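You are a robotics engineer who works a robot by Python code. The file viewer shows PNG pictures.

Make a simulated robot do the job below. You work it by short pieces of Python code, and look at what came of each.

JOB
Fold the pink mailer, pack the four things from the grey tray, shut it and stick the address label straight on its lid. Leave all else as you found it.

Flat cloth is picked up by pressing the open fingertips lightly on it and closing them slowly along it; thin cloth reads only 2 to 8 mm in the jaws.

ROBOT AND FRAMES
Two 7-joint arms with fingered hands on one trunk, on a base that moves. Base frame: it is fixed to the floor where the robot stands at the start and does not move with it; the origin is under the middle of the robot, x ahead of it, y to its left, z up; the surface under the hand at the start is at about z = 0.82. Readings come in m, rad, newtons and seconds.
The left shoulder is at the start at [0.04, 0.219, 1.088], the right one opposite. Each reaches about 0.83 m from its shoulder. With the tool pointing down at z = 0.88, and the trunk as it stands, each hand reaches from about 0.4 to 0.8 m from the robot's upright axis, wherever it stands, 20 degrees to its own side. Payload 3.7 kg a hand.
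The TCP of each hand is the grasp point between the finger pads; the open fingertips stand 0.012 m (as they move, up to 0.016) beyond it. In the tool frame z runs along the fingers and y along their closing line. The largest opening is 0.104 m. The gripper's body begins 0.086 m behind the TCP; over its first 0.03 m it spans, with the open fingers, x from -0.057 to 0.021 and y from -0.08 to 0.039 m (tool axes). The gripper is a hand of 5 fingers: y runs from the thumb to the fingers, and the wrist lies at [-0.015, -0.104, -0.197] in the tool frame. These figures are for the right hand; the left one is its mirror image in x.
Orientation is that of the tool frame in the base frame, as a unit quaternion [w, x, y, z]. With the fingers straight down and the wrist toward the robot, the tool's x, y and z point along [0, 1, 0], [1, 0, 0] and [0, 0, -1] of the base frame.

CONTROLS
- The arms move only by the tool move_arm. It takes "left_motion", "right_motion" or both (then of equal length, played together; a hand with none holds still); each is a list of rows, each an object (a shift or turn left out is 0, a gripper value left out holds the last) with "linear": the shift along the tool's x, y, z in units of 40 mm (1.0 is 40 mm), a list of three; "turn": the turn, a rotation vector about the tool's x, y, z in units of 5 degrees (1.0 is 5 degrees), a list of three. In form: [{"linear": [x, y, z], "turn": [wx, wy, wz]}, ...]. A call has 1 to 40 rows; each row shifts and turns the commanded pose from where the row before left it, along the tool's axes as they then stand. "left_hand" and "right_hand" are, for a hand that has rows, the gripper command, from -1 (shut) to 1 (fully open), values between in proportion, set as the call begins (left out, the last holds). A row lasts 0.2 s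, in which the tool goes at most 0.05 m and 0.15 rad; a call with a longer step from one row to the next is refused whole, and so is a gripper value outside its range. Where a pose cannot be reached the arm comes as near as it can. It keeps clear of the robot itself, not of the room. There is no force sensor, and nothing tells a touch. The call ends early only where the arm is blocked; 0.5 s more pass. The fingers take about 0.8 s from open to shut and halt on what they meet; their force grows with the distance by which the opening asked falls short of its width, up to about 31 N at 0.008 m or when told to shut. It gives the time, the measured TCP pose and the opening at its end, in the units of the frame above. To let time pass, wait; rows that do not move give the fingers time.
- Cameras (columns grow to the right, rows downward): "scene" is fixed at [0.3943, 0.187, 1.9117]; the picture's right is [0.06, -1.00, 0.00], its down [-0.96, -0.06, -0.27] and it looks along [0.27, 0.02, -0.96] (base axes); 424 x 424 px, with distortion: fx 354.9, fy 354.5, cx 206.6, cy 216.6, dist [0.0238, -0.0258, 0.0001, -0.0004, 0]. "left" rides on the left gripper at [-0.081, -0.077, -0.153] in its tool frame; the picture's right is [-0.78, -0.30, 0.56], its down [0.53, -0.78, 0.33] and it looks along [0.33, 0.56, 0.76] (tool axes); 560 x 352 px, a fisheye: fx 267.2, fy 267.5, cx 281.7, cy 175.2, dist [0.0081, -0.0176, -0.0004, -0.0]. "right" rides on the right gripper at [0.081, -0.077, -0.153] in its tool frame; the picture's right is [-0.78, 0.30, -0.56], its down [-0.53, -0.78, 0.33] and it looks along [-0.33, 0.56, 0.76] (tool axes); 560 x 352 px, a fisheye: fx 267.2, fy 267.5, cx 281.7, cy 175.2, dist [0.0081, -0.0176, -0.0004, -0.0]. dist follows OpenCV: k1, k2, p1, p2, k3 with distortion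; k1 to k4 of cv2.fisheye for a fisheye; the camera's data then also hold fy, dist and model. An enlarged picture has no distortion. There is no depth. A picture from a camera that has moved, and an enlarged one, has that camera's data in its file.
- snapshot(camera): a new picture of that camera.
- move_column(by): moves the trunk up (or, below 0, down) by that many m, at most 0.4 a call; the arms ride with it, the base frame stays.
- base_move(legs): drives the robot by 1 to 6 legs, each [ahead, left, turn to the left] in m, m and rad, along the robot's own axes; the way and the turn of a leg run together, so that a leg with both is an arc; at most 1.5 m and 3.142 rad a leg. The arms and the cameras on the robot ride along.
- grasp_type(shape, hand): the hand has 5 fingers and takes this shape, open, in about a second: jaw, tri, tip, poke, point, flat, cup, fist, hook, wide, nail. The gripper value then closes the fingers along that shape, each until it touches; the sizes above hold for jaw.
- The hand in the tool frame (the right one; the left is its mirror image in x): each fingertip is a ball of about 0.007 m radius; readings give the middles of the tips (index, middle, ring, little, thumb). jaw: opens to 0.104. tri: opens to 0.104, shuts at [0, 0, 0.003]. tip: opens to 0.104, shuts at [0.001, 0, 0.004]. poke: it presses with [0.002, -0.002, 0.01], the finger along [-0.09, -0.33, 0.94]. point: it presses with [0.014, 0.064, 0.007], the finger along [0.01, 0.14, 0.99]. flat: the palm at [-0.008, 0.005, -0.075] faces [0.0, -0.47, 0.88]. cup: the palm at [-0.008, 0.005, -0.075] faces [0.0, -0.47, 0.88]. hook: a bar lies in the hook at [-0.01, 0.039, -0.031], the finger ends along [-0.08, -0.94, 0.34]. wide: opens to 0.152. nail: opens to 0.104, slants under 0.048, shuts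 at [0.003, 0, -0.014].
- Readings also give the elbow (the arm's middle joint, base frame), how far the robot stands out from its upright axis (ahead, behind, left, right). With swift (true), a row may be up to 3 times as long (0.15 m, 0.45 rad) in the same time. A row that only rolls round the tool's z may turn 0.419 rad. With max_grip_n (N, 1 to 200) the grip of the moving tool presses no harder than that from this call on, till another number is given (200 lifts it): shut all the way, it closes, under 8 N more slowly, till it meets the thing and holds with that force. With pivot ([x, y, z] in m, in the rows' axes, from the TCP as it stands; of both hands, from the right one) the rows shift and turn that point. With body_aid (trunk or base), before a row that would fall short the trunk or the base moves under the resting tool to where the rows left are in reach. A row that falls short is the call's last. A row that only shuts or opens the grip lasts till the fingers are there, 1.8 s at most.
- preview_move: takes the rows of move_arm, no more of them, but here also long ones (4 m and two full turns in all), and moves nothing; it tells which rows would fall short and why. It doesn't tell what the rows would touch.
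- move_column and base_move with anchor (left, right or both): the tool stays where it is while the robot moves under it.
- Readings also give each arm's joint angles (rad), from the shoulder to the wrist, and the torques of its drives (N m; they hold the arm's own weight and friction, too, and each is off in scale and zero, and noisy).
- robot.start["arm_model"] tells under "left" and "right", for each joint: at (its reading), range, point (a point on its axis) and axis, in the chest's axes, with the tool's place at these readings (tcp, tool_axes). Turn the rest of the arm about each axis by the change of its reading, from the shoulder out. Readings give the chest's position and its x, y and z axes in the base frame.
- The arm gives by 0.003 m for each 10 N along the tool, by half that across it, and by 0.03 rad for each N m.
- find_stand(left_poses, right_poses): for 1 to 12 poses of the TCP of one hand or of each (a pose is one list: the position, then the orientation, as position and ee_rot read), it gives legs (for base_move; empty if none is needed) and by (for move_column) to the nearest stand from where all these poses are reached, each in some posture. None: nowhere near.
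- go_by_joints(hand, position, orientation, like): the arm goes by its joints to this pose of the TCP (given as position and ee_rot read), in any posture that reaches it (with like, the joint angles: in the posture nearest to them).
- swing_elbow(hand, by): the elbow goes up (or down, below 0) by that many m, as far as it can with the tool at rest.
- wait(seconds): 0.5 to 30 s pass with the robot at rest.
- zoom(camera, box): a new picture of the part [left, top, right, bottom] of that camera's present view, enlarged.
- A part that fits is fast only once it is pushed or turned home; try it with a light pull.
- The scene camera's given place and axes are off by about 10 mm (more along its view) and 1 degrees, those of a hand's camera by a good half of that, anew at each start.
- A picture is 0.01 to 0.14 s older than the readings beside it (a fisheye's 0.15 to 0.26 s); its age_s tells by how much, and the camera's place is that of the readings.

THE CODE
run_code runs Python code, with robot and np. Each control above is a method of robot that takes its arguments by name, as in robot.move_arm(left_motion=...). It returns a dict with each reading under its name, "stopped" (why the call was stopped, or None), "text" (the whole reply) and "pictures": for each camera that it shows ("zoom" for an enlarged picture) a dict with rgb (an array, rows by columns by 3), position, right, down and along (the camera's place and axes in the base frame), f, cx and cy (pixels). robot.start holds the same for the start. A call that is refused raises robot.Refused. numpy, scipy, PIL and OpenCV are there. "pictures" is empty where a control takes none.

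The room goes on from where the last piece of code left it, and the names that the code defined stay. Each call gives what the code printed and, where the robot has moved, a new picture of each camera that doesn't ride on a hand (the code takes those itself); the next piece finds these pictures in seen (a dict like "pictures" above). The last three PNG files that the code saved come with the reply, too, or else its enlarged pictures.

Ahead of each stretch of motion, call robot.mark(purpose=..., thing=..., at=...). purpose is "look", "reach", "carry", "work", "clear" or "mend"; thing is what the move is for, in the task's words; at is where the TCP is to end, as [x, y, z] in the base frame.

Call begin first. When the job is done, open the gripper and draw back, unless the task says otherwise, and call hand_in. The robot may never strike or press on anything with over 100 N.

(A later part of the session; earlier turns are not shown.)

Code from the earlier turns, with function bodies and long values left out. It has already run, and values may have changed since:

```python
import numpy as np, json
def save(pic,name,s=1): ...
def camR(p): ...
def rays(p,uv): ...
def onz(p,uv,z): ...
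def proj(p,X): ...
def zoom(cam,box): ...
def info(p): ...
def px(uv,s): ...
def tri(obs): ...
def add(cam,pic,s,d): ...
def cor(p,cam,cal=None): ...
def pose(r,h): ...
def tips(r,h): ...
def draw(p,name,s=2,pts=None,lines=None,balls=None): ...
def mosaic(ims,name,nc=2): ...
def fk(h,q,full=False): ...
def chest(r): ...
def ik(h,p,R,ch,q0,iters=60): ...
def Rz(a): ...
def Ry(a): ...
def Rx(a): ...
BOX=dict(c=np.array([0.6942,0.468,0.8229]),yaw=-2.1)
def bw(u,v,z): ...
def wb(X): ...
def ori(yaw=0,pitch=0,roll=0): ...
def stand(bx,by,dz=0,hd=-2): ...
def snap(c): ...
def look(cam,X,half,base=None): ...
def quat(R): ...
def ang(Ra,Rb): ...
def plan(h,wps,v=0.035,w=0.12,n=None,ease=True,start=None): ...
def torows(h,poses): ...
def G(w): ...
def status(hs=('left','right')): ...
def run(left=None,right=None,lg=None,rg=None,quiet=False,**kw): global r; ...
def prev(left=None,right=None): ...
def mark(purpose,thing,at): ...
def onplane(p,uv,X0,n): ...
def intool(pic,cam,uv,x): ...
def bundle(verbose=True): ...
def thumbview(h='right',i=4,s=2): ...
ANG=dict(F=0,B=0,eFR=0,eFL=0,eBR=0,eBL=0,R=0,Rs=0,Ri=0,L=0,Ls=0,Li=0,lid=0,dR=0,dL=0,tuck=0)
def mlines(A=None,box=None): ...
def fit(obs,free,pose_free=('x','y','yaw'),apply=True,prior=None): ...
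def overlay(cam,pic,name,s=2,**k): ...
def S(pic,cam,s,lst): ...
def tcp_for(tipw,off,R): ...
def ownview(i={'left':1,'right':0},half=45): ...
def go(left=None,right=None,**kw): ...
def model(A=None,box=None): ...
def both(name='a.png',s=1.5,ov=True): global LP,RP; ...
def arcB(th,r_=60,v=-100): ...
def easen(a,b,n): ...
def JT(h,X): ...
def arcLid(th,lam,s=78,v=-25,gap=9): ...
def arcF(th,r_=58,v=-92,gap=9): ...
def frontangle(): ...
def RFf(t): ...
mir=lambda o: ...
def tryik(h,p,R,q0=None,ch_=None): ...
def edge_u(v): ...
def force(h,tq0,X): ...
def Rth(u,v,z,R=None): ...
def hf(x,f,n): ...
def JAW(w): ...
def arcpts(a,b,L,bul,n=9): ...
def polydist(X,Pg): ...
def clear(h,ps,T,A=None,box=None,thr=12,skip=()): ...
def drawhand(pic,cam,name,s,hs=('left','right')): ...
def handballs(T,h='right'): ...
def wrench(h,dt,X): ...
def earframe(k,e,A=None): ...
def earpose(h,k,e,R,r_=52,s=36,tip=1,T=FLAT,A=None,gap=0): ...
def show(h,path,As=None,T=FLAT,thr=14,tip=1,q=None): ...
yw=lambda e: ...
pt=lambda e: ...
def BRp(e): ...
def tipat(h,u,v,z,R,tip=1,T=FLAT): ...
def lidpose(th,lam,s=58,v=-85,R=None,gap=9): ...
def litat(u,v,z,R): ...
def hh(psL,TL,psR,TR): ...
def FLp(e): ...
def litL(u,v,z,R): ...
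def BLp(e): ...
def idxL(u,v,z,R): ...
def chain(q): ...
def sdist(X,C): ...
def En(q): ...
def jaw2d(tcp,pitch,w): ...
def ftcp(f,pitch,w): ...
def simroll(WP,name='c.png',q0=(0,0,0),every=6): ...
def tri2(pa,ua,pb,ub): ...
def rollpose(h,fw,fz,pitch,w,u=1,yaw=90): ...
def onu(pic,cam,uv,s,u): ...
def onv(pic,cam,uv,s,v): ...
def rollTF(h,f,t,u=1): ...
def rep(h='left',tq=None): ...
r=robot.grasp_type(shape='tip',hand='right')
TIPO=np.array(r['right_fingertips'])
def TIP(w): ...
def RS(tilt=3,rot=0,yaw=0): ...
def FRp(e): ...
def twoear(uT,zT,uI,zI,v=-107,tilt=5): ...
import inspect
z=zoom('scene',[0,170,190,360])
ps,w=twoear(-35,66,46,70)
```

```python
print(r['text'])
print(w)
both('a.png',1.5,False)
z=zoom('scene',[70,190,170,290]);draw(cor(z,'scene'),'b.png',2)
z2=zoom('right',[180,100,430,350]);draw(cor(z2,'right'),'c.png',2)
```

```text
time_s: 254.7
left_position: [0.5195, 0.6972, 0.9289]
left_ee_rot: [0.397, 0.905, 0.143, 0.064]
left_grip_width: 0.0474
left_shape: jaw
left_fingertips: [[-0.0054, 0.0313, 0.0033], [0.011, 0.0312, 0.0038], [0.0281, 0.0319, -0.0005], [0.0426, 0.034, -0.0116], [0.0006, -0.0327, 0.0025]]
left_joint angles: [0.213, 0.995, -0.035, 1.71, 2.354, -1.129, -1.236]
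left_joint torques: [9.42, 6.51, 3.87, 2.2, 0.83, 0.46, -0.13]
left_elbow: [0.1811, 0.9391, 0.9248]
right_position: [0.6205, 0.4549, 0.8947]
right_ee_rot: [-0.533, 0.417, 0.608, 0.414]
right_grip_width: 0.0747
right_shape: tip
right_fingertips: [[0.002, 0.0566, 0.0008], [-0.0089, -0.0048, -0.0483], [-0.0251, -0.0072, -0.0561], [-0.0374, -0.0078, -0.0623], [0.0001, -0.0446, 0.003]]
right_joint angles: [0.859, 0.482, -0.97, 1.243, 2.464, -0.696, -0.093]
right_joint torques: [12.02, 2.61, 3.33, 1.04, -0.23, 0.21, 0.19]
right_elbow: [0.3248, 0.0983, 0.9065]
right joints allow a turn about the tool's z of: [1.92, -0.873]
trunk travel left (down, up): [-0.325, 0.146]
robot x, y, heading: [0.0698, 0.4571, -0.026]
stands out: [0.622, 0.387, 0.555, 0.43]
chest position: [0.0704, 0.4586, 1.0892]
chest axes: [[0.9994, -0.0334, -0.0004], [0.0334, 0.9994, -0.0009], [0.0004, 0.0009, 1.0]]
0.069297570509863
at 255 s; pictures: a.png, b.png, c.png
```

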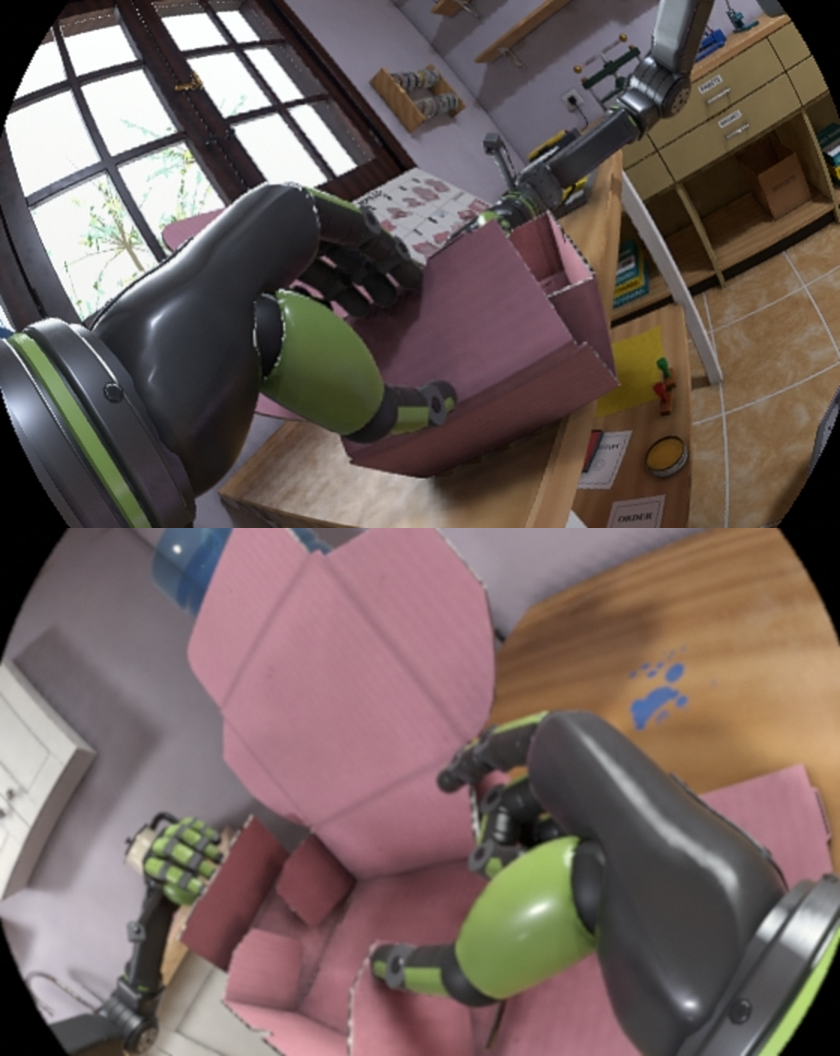

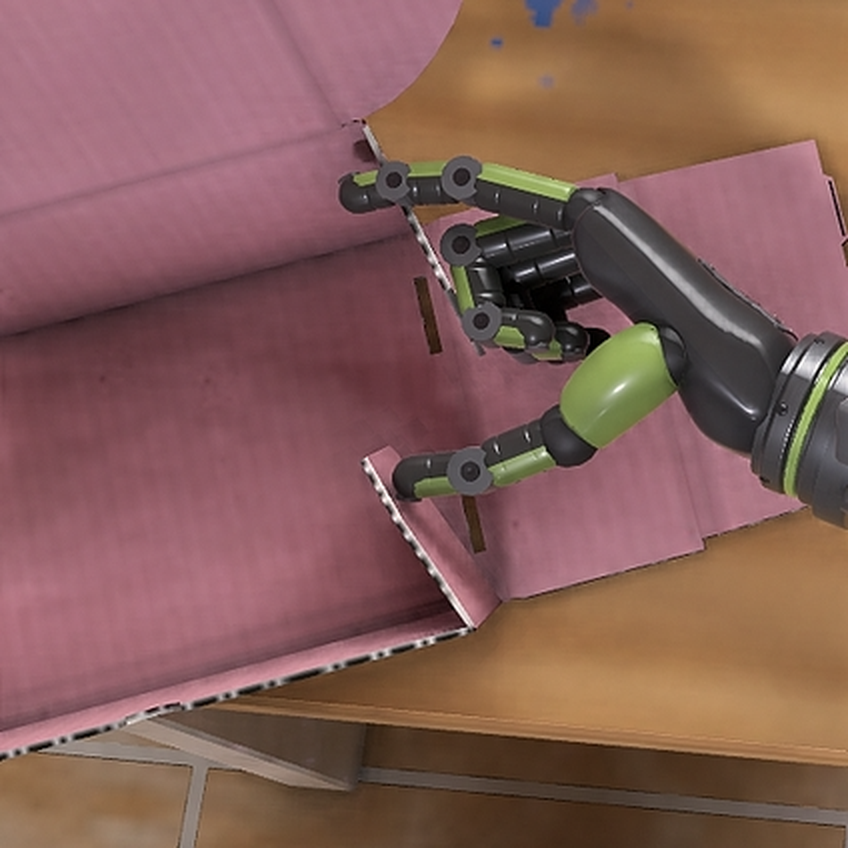

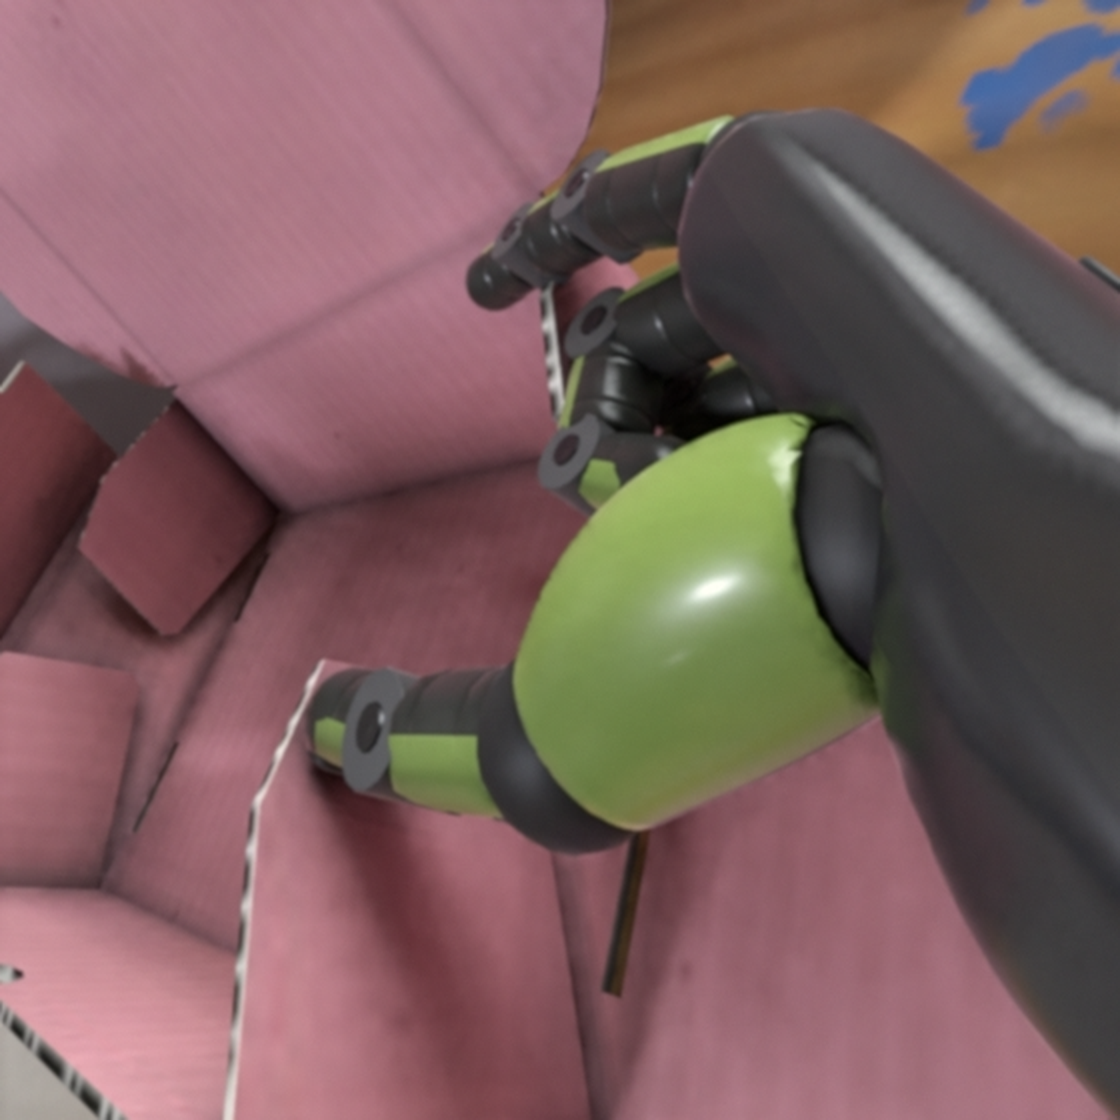

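```python
zs=zoom('scene',[0,170,190,360])
z1=zoom('scene',[10,205,100,295]);draw(cor(z1,'scene'),'b.png',2)
zl=zoom('left',[270,110,450,290]);draw(cor(zl,'left'),'a.png',0.8)
zr=zoom('right',[90,160,280,350]);draw(cor(zr,'right'),'c.png',0.8)
print(zl['rgb'].shape,zr['rgb'].shape,z1['rgb'].shape,z['rgb'].shape)
```

```text
(560, 560, 3) (560, 560, 3) (424, 424, 3) (424, 424, 3)
at 255 s; pictures: b.png, a.png, c.png
```

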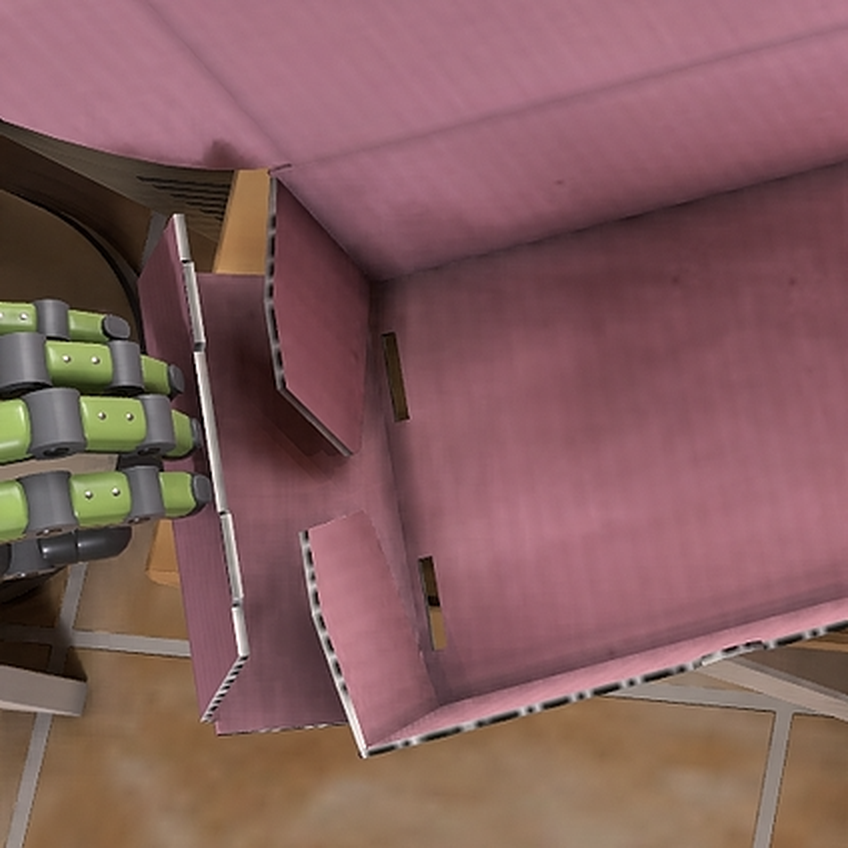

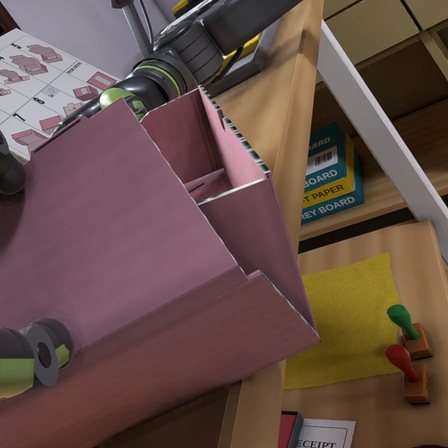

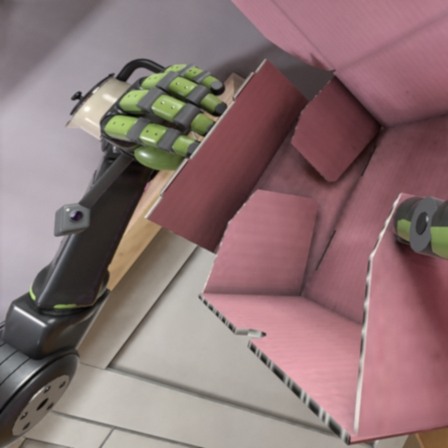

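```python
print([k for k in model()])
obs=S(z1,'scene',2,[((363,754),'F',2),((272,172),'B',2),((305,532),'eFL',3),((281,392),'eBL',3),((350,455),'eBL',2),((246,655),'Li',1),((178,215),'Li',10),((217,734),'L',1)])
obs+=S(z,'scene',2,[((474,627),'F',1),((364,460),'eFR',3),((365,122),'B',1),((705,549),'R',1),((617,175),'R',2),((816,141),'Ri',10)])
obs+=S(zl,'left',0.8,[((269,174),'F',2),((201,87),'F',1),((124,97),'Li',1),((259,270),'L',1),((321,341),'L',0)])
obs+=S(zr,'right',0.8,[((200,295),'F',2),((349,441),'F',1),((401,194),'eFR',3),((334,73),'B',2),((268,59),'Li',10),((146,216),'Li',1),((332,181),'eBL',2)])
ANG.update(L=60,Ls=25,Li=30,eFR=108,F=78,B=75)
fit(obs,['F','B','eFR','eFL','eBL','L','Ls','Li'])
ims=[overlay('scene',z,'a.png',1.5),overlay('scene',z1,'a.png',1.5)];mosaic(ims,'a.png',2)
print(np.round(wb(tips(r,'right')),1).tolist());print(np.round(wb(model()['eBR']),1).tolist());print(np.round(wb(model()['eFR']),1).tolist())
```

```text
['base', 'F', 'eFR', 'eFL', 'B', 'eBR', 'eBL', 'lid', 'dR', 'dL', 'tuck', 'R', 'Rs', 'Ri', 'slotRf', 'slotRn', 'L', 'Ls', 'Li', 'slotLf', 'slotLn']
{'F': 73.5, 'B': 76.8, 'eFR': 110.0, 'eFL': 85.7, 'eBL': 85.1, 'L': 54.6, 'Ls': 18.5, 'Li': 52.0} {'c': array([0.5814, 0.5565, 0.8233]), 'yaw': np.float64(18.571089969152254)} rms 2.03
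[[61.2, -108.3, 76.7], [-0.2, -157.6, 66.5], [-1.8, -166.8, 51.0], [-1.8, -174.1, 39.2], [-39.7, -105.3, 68.6]]
[[75.8, -113.5, 3.4], [12.8, -119.2, 18.5], [9.4, -119.6, 23.6], [20.0, -119.6, 68.8], [47.2, -117.4, 75.8], [90.8, -113.5, 67.7]]
[[-76.0, -113.5, 3.4], [-17.5, -91.3, 21.0], [-14.7, -89.7, 26.3], [-27.9, -89.7, 70.8], [-54.1, -98.3, 76.6], [-94.8, -113.5, 66.6]]
at 255 s; pictures: a.png
```

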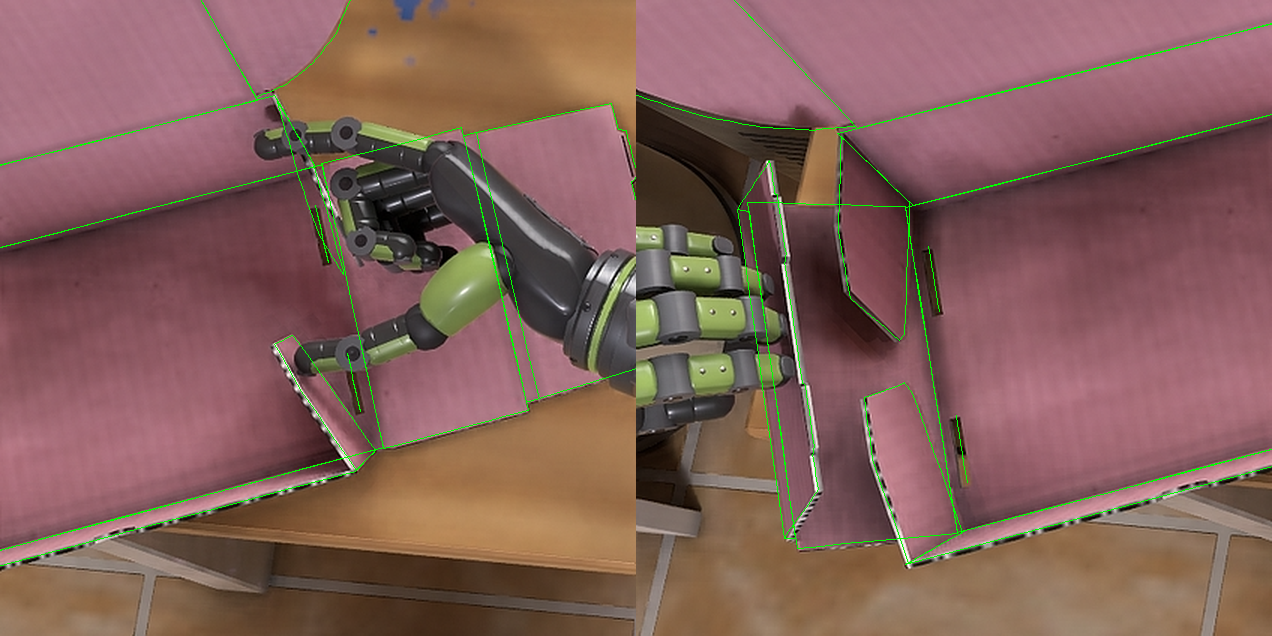

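```python
print(TIPO);M=model({**ANG,'L':90,'Ls':90,'Li':90,'F':90,'B':90});print(np.round(wb(M['Li']),1).tolist());print(np.round(wb(M['L']),1).tolist());print(np.round(wb(M['eFL']),1).tolist())
def two(uT,zT,zI,v=-103,tilt=8):
    D=np.linalg.norm(TIPO[0]-TIPO[4])*1000;du=np.sqrt(D**2-(zI-zT)**2);R=RS(tilt,rot=-np.degrees(np.arctan2(zI-zT,du)))
    return (tcp_for(bw(uT,v,zT),TIPO[4],R),R)
def earpt(th,s,rad=5):
    h=69.5-2*s/44.5+rad;t=np.radians(th);return 75+h*np.cos(t)-s*np.sin(t),h*np.sin(t)+s*np.cos(t)
for th in(73.5,80,86,93): print(th,np.round(earpt(th,12),1),np.round(earpt(th,33),1))
ANG['eBR']=80
for a in[(-62,90,72,-108,6),(-72,92,90,-103,8),(-85,84,95),(-85,72,92),(-59,70,90),(-59,70,74),(-68,66,66)]:
    ps=two(*a);print(a,np.round(wb(ps[0]+ps[1]@TIPO[0]),1),clear('right',ps,TIPO,thr=6))
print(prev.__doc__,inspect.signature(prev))
```

```text
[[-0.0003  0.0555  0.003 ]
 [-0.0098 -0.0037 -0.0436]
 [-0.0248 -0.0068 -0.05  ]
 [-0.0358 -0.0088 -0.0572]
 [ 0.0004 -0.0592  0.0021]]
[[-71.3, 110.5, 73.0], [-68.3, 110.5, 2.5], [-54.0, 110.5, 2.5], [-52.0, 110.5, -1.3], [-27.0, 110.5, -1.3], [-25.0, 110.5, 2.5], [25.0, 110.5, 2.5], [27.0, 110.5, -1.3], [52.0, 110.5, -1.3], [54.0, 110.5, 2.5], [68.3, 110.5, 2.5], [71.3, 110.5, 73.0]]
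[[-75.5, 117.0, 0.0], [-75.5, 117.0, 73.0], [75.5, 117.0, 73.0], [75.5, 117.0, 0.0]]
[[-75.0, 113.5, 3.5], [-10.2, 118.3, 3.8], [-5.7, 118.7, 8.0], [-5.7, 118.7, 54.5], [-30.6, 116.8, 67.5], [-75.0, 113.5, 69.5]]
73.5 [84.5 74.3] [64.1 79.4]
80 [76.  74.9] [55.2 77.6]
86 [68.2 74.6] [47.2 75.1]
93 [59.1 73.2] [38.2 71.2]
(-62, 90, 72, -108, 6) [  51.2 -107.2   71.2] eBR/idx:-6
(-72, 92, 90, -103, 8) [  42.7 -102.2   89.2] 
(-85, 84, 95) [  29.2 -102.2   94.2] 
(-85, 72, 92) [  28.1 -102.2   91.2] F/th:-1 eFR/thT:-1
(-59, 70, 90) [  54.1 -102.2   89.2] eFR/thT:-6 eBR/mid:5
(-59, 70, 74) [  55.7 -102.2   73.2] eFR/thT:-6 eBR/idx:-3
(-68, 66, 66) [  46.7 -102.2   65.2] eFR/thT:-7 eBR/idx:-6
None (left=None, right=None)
at 255 s; pictures: none, as the robot has not moved
```

```python
wps=[two(-61,90,72,-108,6),two(-70,93,88,-104,8),two(-85,86,98)]
mark('mend','pink mailer: thumb back onto the front ear',wps[-1][0])
go(right=plan('right',wps,v=0.014,w=0.1,n=8),rg=1.0)
print(np.round(wb(tips(r,'right')),1).tolist());TQR=np.array(r['right_joint torques'])
z=zoom('scene',[70,190,170,290]);z1=zoom('scene',[10,205,100,295]);RP=snap('right')
mosaic([overlay('scene',z,'a.png',1.5),overlay('scene',z1,'a.png',1.5)],'a.png',2);overlay('right',RP,'b.png',2)
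```

```text
t 257.5
left box [-12.7 152.5 105.8] err mm [-1.6 -1.1 -1.8] deg [ 0.6  0.2 -0.2] w 0.0475 q [ 0.21  1.   -0.03  1.71  2.35 -1.13 -1.24] tq [8.53, 6.85, 4.42, 2.24, 0.84, 0.46, -0.08]
right box [ -25.4 -102.4   92.8] err mm [0.7 2.7 0.7] deg [ 0.1  0.1 -0.2] w 0.1037 q [ 0.84  0.59 -0.98  1.47  2.39 -0.6  -0.01] tq [13.89, 2.6, 5.54, 3.24, 0.47, 0.22, 0.11]
[[32.7, -100.6, 98.3], [-29.0, -151.2, 89.6], [-31.0, -161.4, 75.0], [-30.5, -169.2, 63.6], [-84.7, -99.7, 86.0]]
at 258 s; pictures: scene, a.png, b.png
```

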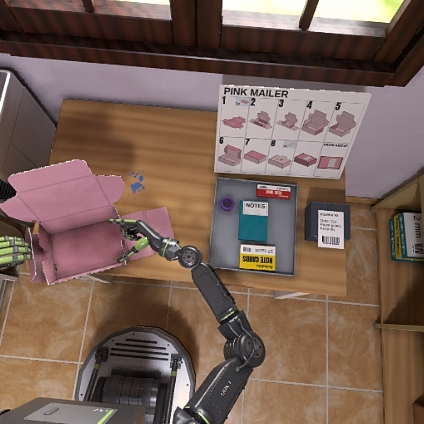

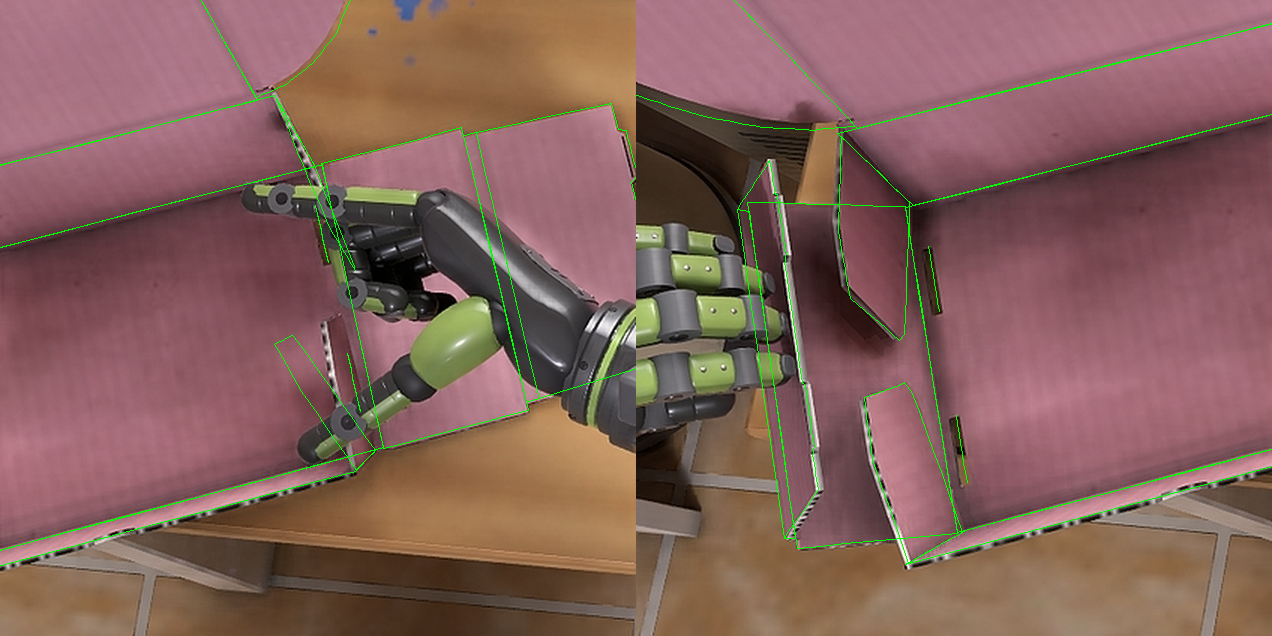

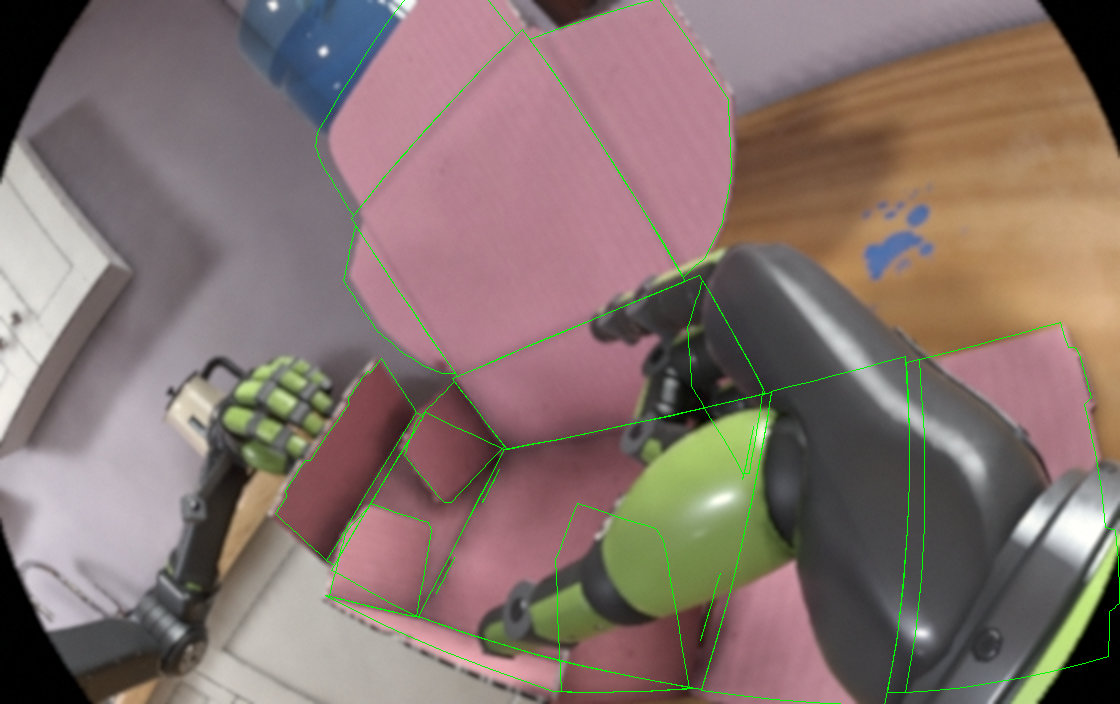

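```python
ANG.update(eFR=90,B=75,F=73)
wps=[two(-85,76,94,-105),two(-84,70,92,-105),two(-75,69.5,91,-105),two(-67,69,90,-105),two(-58,67.5,88,-105)]
mark('work','pink mailer: draw the front wall upright',wps[-1][0])
go(right=plan('right',wps,v=0.008,w=0.1,n=8))
def repR():
    print('R tips',np.round(wb(tips(r,'right'))[[0,4]],1).tolist(),'wrench',wrench('right',np.array(r['right_joint torques'])-TQR,pose(r,'right')[0]))
def view2():
    global z,z1
    z=zoom('scene',[70,190,170,290]);z1=zoom('scene',[10,205,100,295])
    mosaic([overlay('scene',z,'a.png',1.5),overlay('scene',z1,'a.png',1.5)],'a.png',2)
repR();ANG['F']=92;view2();both('b.png',1.5)
```

```text
t 259.6
left box [-12.9 152.7 105.7] err mm [-1.8 -0.9 -1.9] deg [ 0.6  0.2 -0.2] w 0.0475 q [ 0.21  0.99 -0.04  1.71  2.35 -1.13 -1.24] tq [9.55, 6.87, 4.19, 2.61, 0.81, 0.43, -0.1]
right box [   0.3 -104.7   80. ] err mm [0.  2.4 2. ] deg [ 0.2  0.4 -0. ] w 0.1037 q [ 0.84  0.49 -0.93  1.29  2.44 -0.69 -0.18] tq [13.38, 3.22, 3.48, 2.22, -0.42, 0.33, -0.3]
R tips [[57.8, -102.7, 89.6], [-59.3, -103.5, 70.3]] wrench [ 2.59  0.18 -3.03 -0.42 -0.04  0.36]
at 260 s; pictures: scene, a.png, b.png
```

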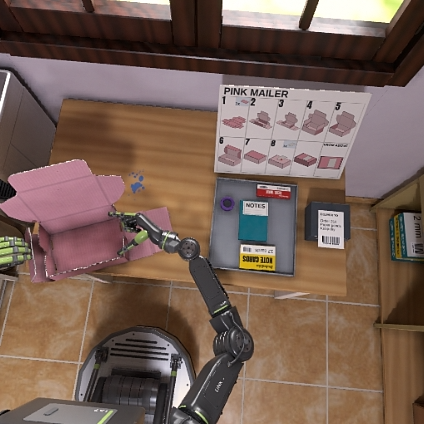

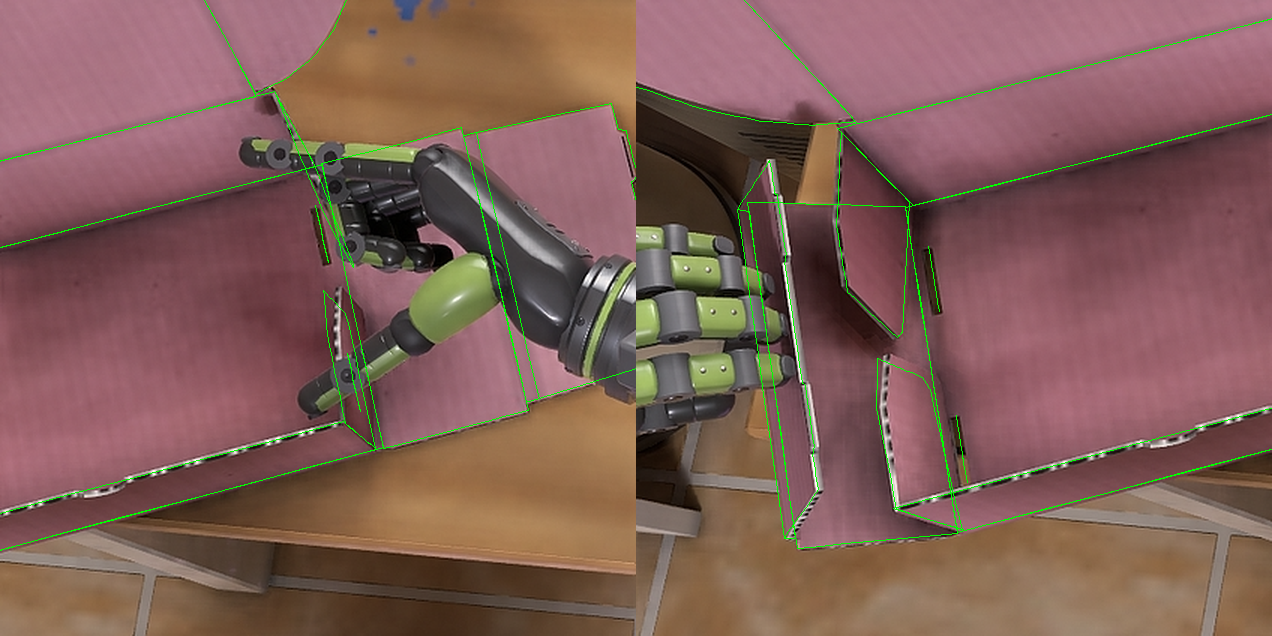

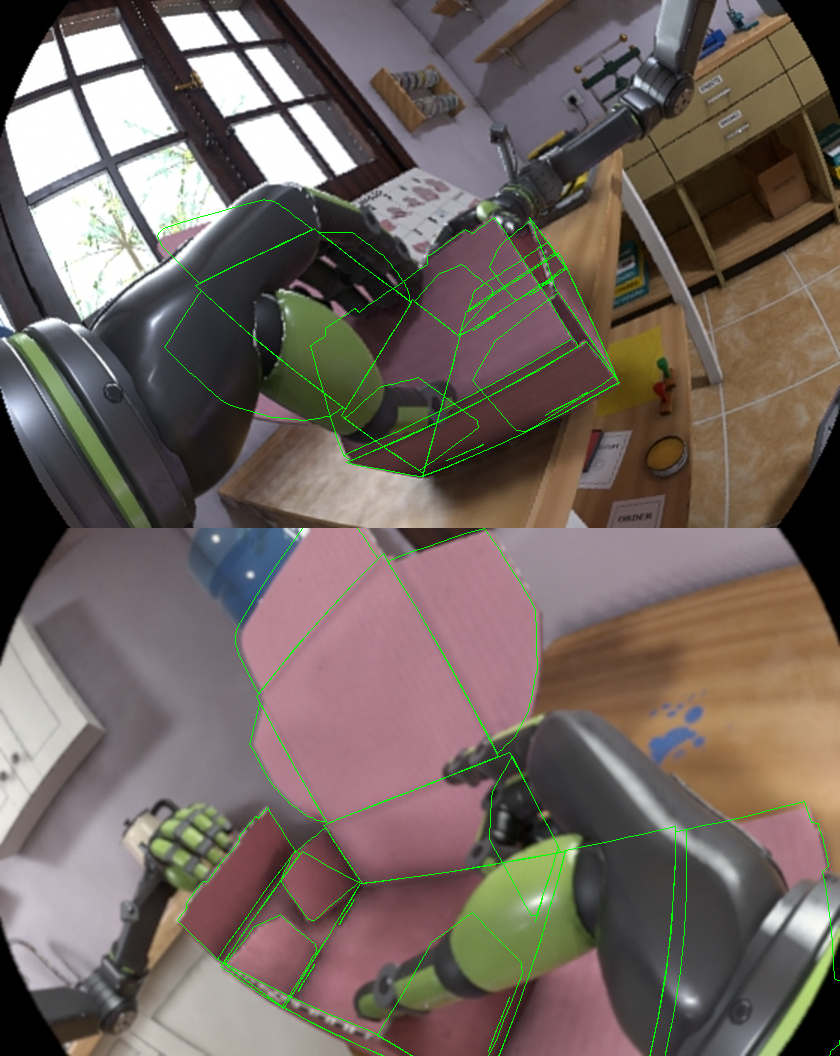

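```python
za=zoom('scene',[105,205,145,245]);zb=zoom('right',[280,120,400,240])
mosaic([draw(cor(za,'scene'),'a.png',1.5),draw(cor(zb,'right'),'a.png',636/560)],'a.png',2)
```

```text
at 260 s; pictures: a.png
```

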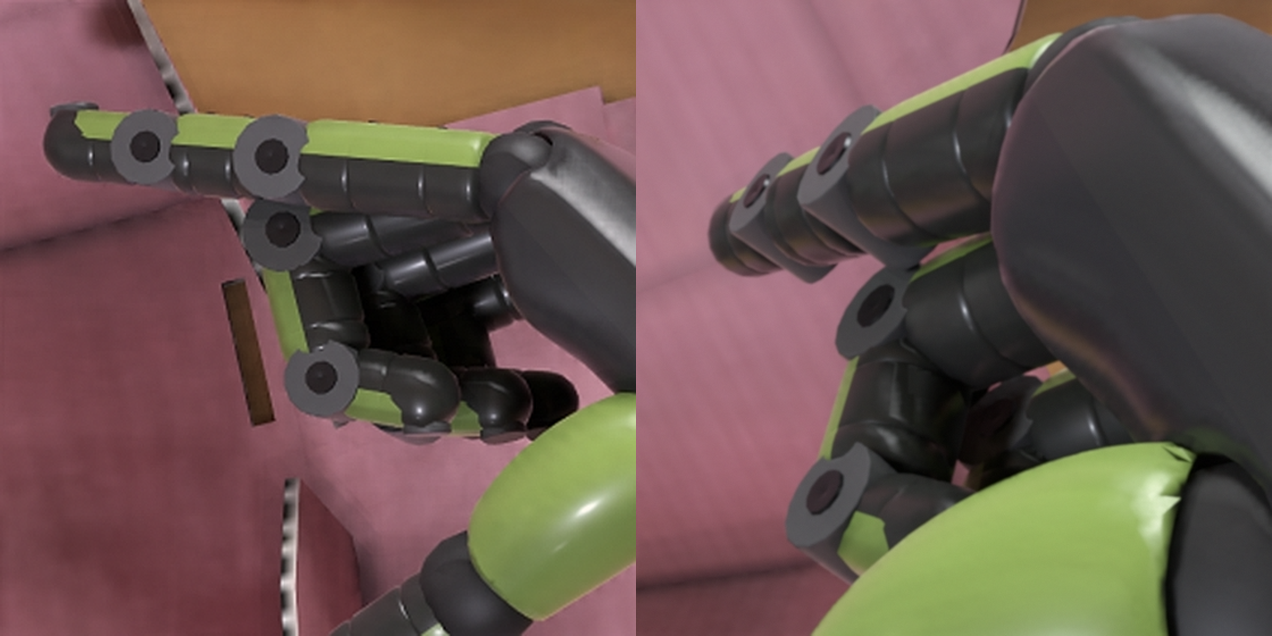

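```python
wps=[two(-56.5,67.5,81,-105),two(-56.5,68,74,-105),two(-62.5,67,70,-105),two(-68,65,65,-105)]
mark('work','pink mailer: hold front and back walls upright',wps[-1][0])
go(right=plan('right',wps,v=0.005,w=0.04,n=9))
repR();ANG.update(F=85,B=84);view2();both('b.png',1.5)
```

```text
t 261.9
left box [-13.1 152.2 106.1] err mm [-1.9 -1.4 -1.5] deg [ 0.6  0.2 -0.2] w 0.0475 q [ 0.21  0.99 -0.04  1.71  2.35 -1.13 -1.24] tq [9.18, 7.19, 4.29, 2.27, 0.85, 0.49, -0.03]
right box [ -10.9 -105.6   70.1] err mm [-2.1  1.5  5.2] deg [ 0.3 -0.7 -0. ] w 0.1025 q [ 0.88  0.55 -1.03  1.35  2.4  -0.64  0.03] tq [9.61, 3.61, 1.99, 0.49, -0.93, 0.27, -0.11]
R tips [[46.3, -102.2, 71.5], [-71.2, -104.3, 72.7]] wrench [ 3.26 -0.   -9.55  0.15  0.06  0.38]
at 262 s; pictures: scene, a.png, b.png
```

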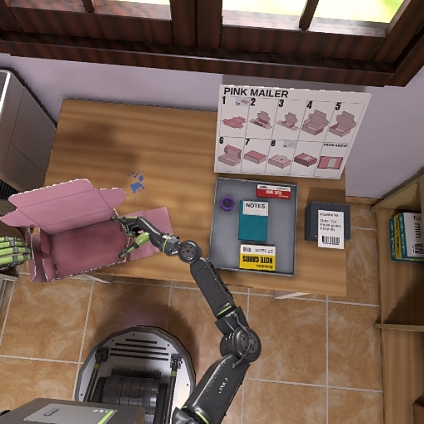

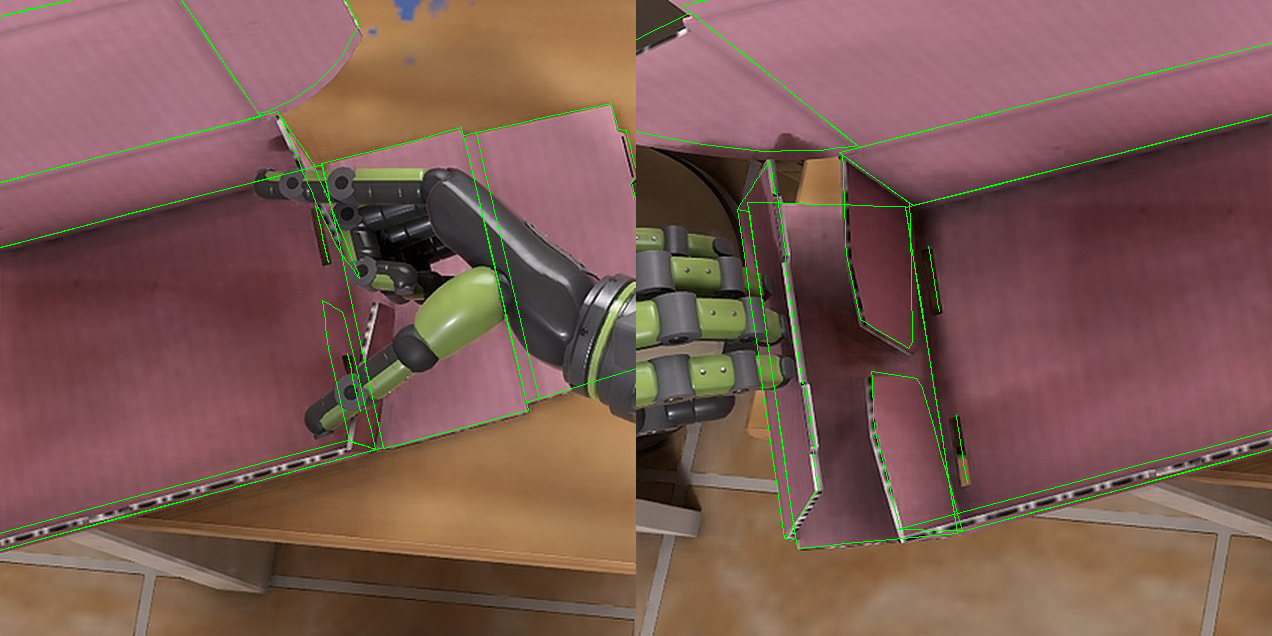

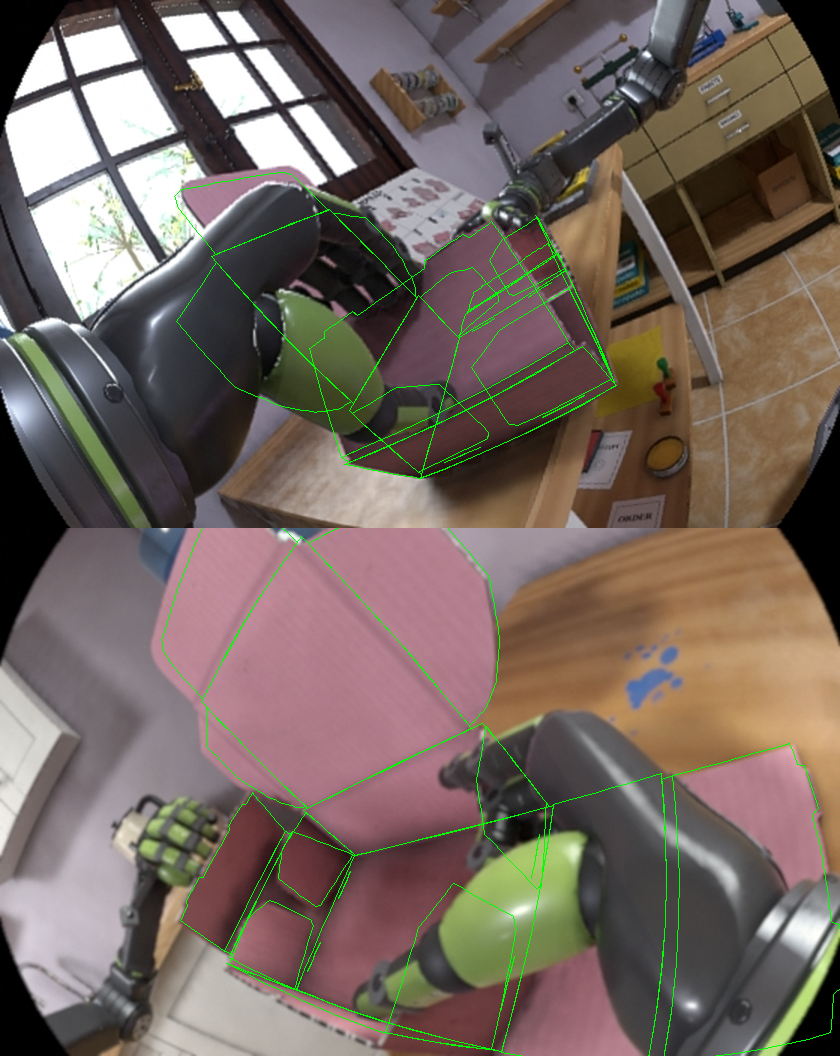

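```python
ps=two(-66,64,64,-105)
mark('work','pink mailer: hold front and back walls upright',ps[0])
go(right=plan('right',[ps],n=3),rg=G(0.096))
repR();ANG.update(F=85,B=85,eFR=70);view2();print(r['right_fingertips'])
```

```text
t 263.2
left box [-14.4 152.7 104.5] err mm [-3.3 -0.9 -3.1] deg [0.8 0.  0. ] w 0.0473 q [ 0.21  0.99 -0.04  1.71  2.35 -1.13 -1.24] tq [8.81, 6.69, 3.73, 2.22, 0.82, 0.43, -0.1]
right box [  -7.4 -105.3   72.4] err mm [-0.6  1.8  8.5] deg [ 0.3 -0.5  0.3] w 0.0986 q [ 0.89  0.55 -1.03  1.34  2.4  -0.65  0.03] tq [7.55, 4.23, -0.6, -1.3, -1.74, 0.32, -0.2]
R tips [[52.3, -102.4, 76.8], [-73.7, -106.0, 76.1]] wrench [  6.83  -0.22 -15.2    0.23   0.15   0.91]
[[0.0042, 0.0597, 0.0021], [-0.0085, -0.0033, -0.047], [-0.024, -0.0072, -0.0558], [-0.0365, -0.0082, -0.063], [0.0042, -0.0663, -0.001]]
at 264 s; pictures: scene, a.png
```

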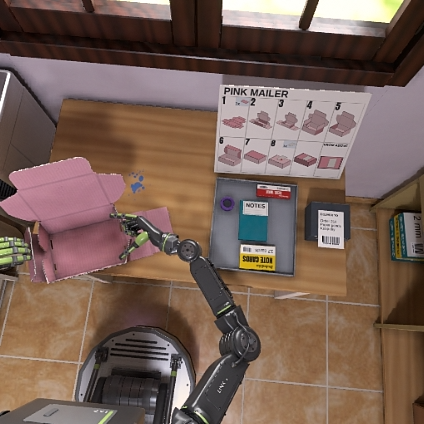

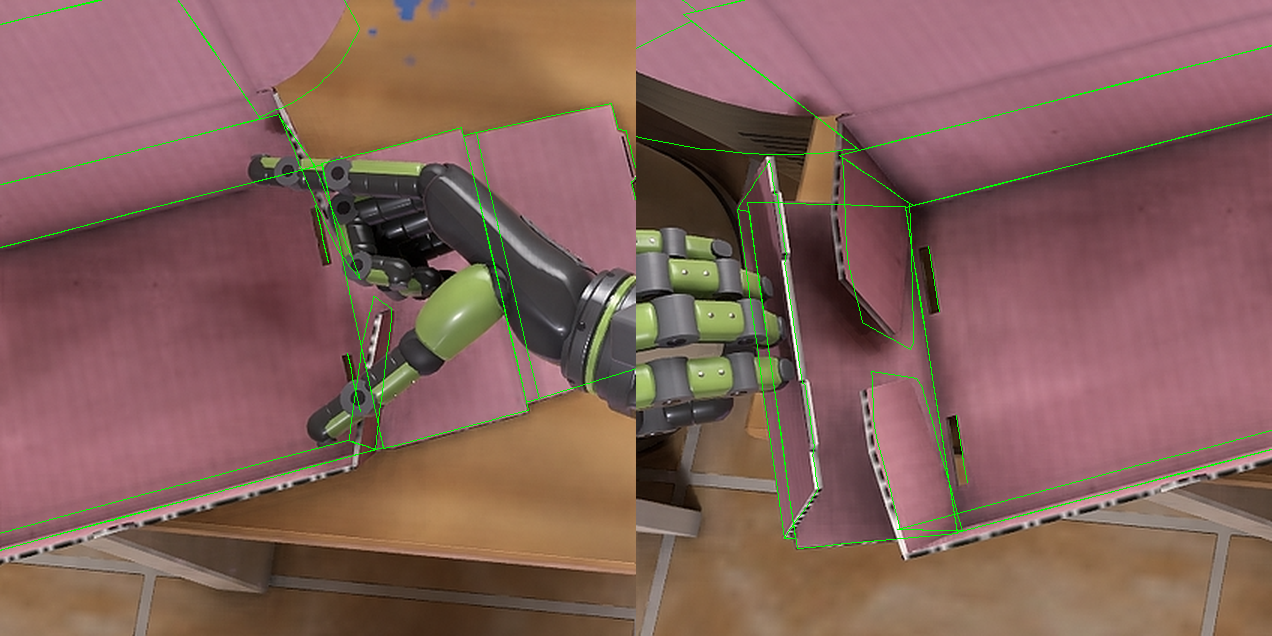

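```python
wps=[two(-64,88,86,-105,6),two(-51,101,85,-104,2)]
mark('mend','pink mailer: set the index on the back ear again',wps[-1][0])
go(right=plan('right',wps,v=0.012,w=0.1,n=6),rg=1.0)
repR();TQR=np.array(r['right_joint torques']);ANG.update(F=75,B=75,eFR=80);view2();print(r['right_fingertips'])
```

```text
t 265.5
left box [-13.2 152.1 106.5] err mm [-2.1 -1.4 -1.1] deg [ 0.7  0.2 -0.2] w 0.0475 q [ 0.21  1.   -0.03  1.71  2.35 -1.13 -1.24] tq [8.41, 7.24, 4.26, 2.06, 0.85, 0.45, -0.12]
right box [   8.7 -105.8   91.1] err mm [ 1.1  0.4 -1.3] deg [-0.4 -0.  -0.2] w 0.0974 q [ 0.96  0.53 -1.08  1.3   2.42 -0.65  0.24] tq [15.44, 1.55, 5.96, 2.7, 0.51, 0.14, 0.05]
R tips [[67.3, -104.5, 83.0], [-50.0, -105.0, 99.2]] wrench [ 8.76 -0.96 -0.02  0.08 -0.01  1.94]
[[0.0003, 0.0591, 0.0015], [-0.0091, -0.0036, -0.0467], [-0.024, -0.0072, -0.0558], [-0.0365, -0.0081, -0.0619], [-0.0002, -0.0593, 0.0005]]
at 266 s; pictures: scene, a.png
```

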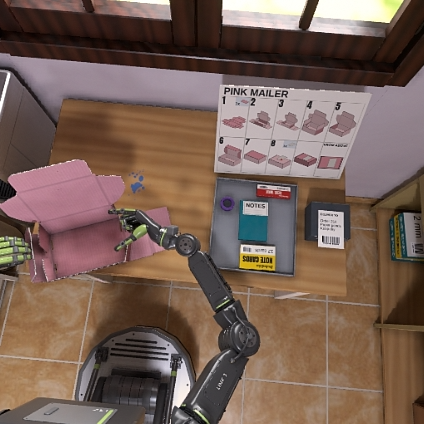

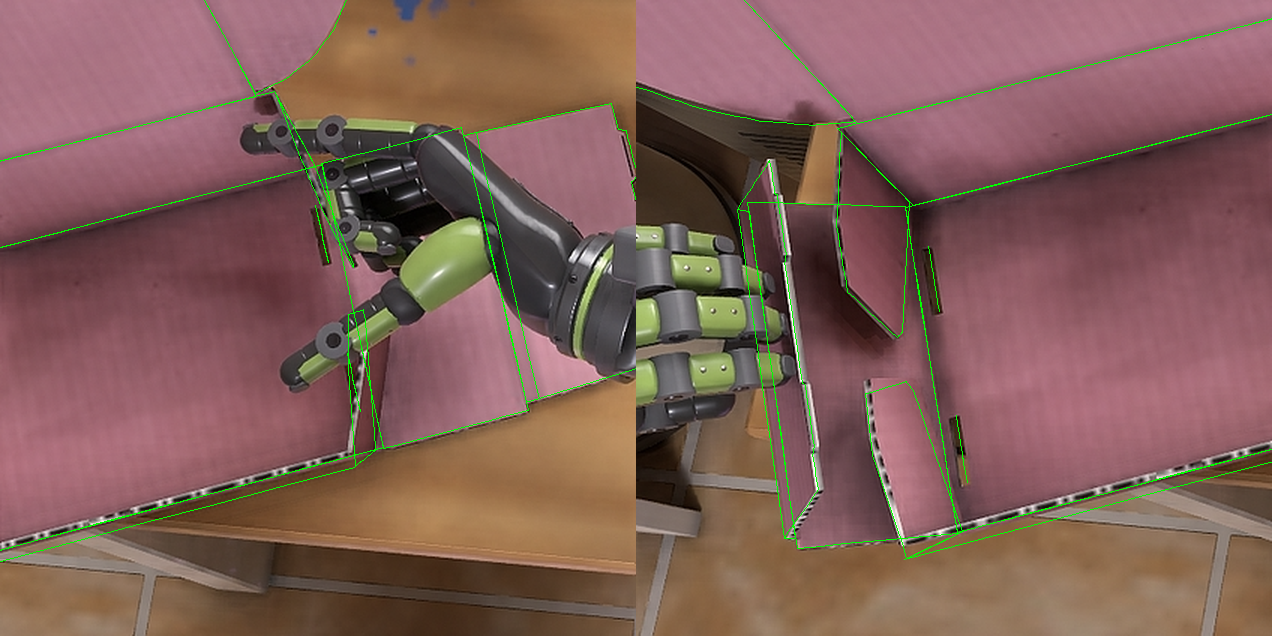

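```python
wps=[two(-52,94,76,-104,2),two(-53,91,72.5,-104,2),two(-63,88,69.5,-104,2),two(-74,85,66,-104,2)]
mark('work','pink mailer: draw the back wall upright',wps[-1][0])
go(right=plan('right',wps,v=0.007,w=0.1,n=8))
repR();ANG.update(F=81,B=92,eFR=70);view2()
```

```text
t 268.2
left box [-13.6 152.1 106.7] err mm [-2.5 -1.5 -0.9] deg [ 0.7  0.1 -0. ] w 0.0474 q [ 0.21  0.99 -0.04  1.71  2.35 -1.13 -1.24] tq [8.69, 6.98, 4.11, 2.38, 0.87, 0.42, -0.09]
right box [ -16.1 -105.8   77.5] err mm [-0.4  0.4  2.6] deg [ 0.1 -0.8 -0.2] w 0.0971 q [ 0.92  0.59 -1.1   1.39  2.44 -0.61  0.22] tq [12.3, 3.02, 4.22, 1.75, -0.02, 0.28, 0.16]
R tips [[41.2, -102.7, 68.6], [-74.7, -105.1, 86.3]] wrench [-4.96  0.17 -3.89 -0.    0.2  -1.28]
at 269 s; pictures: scene, a.png
```

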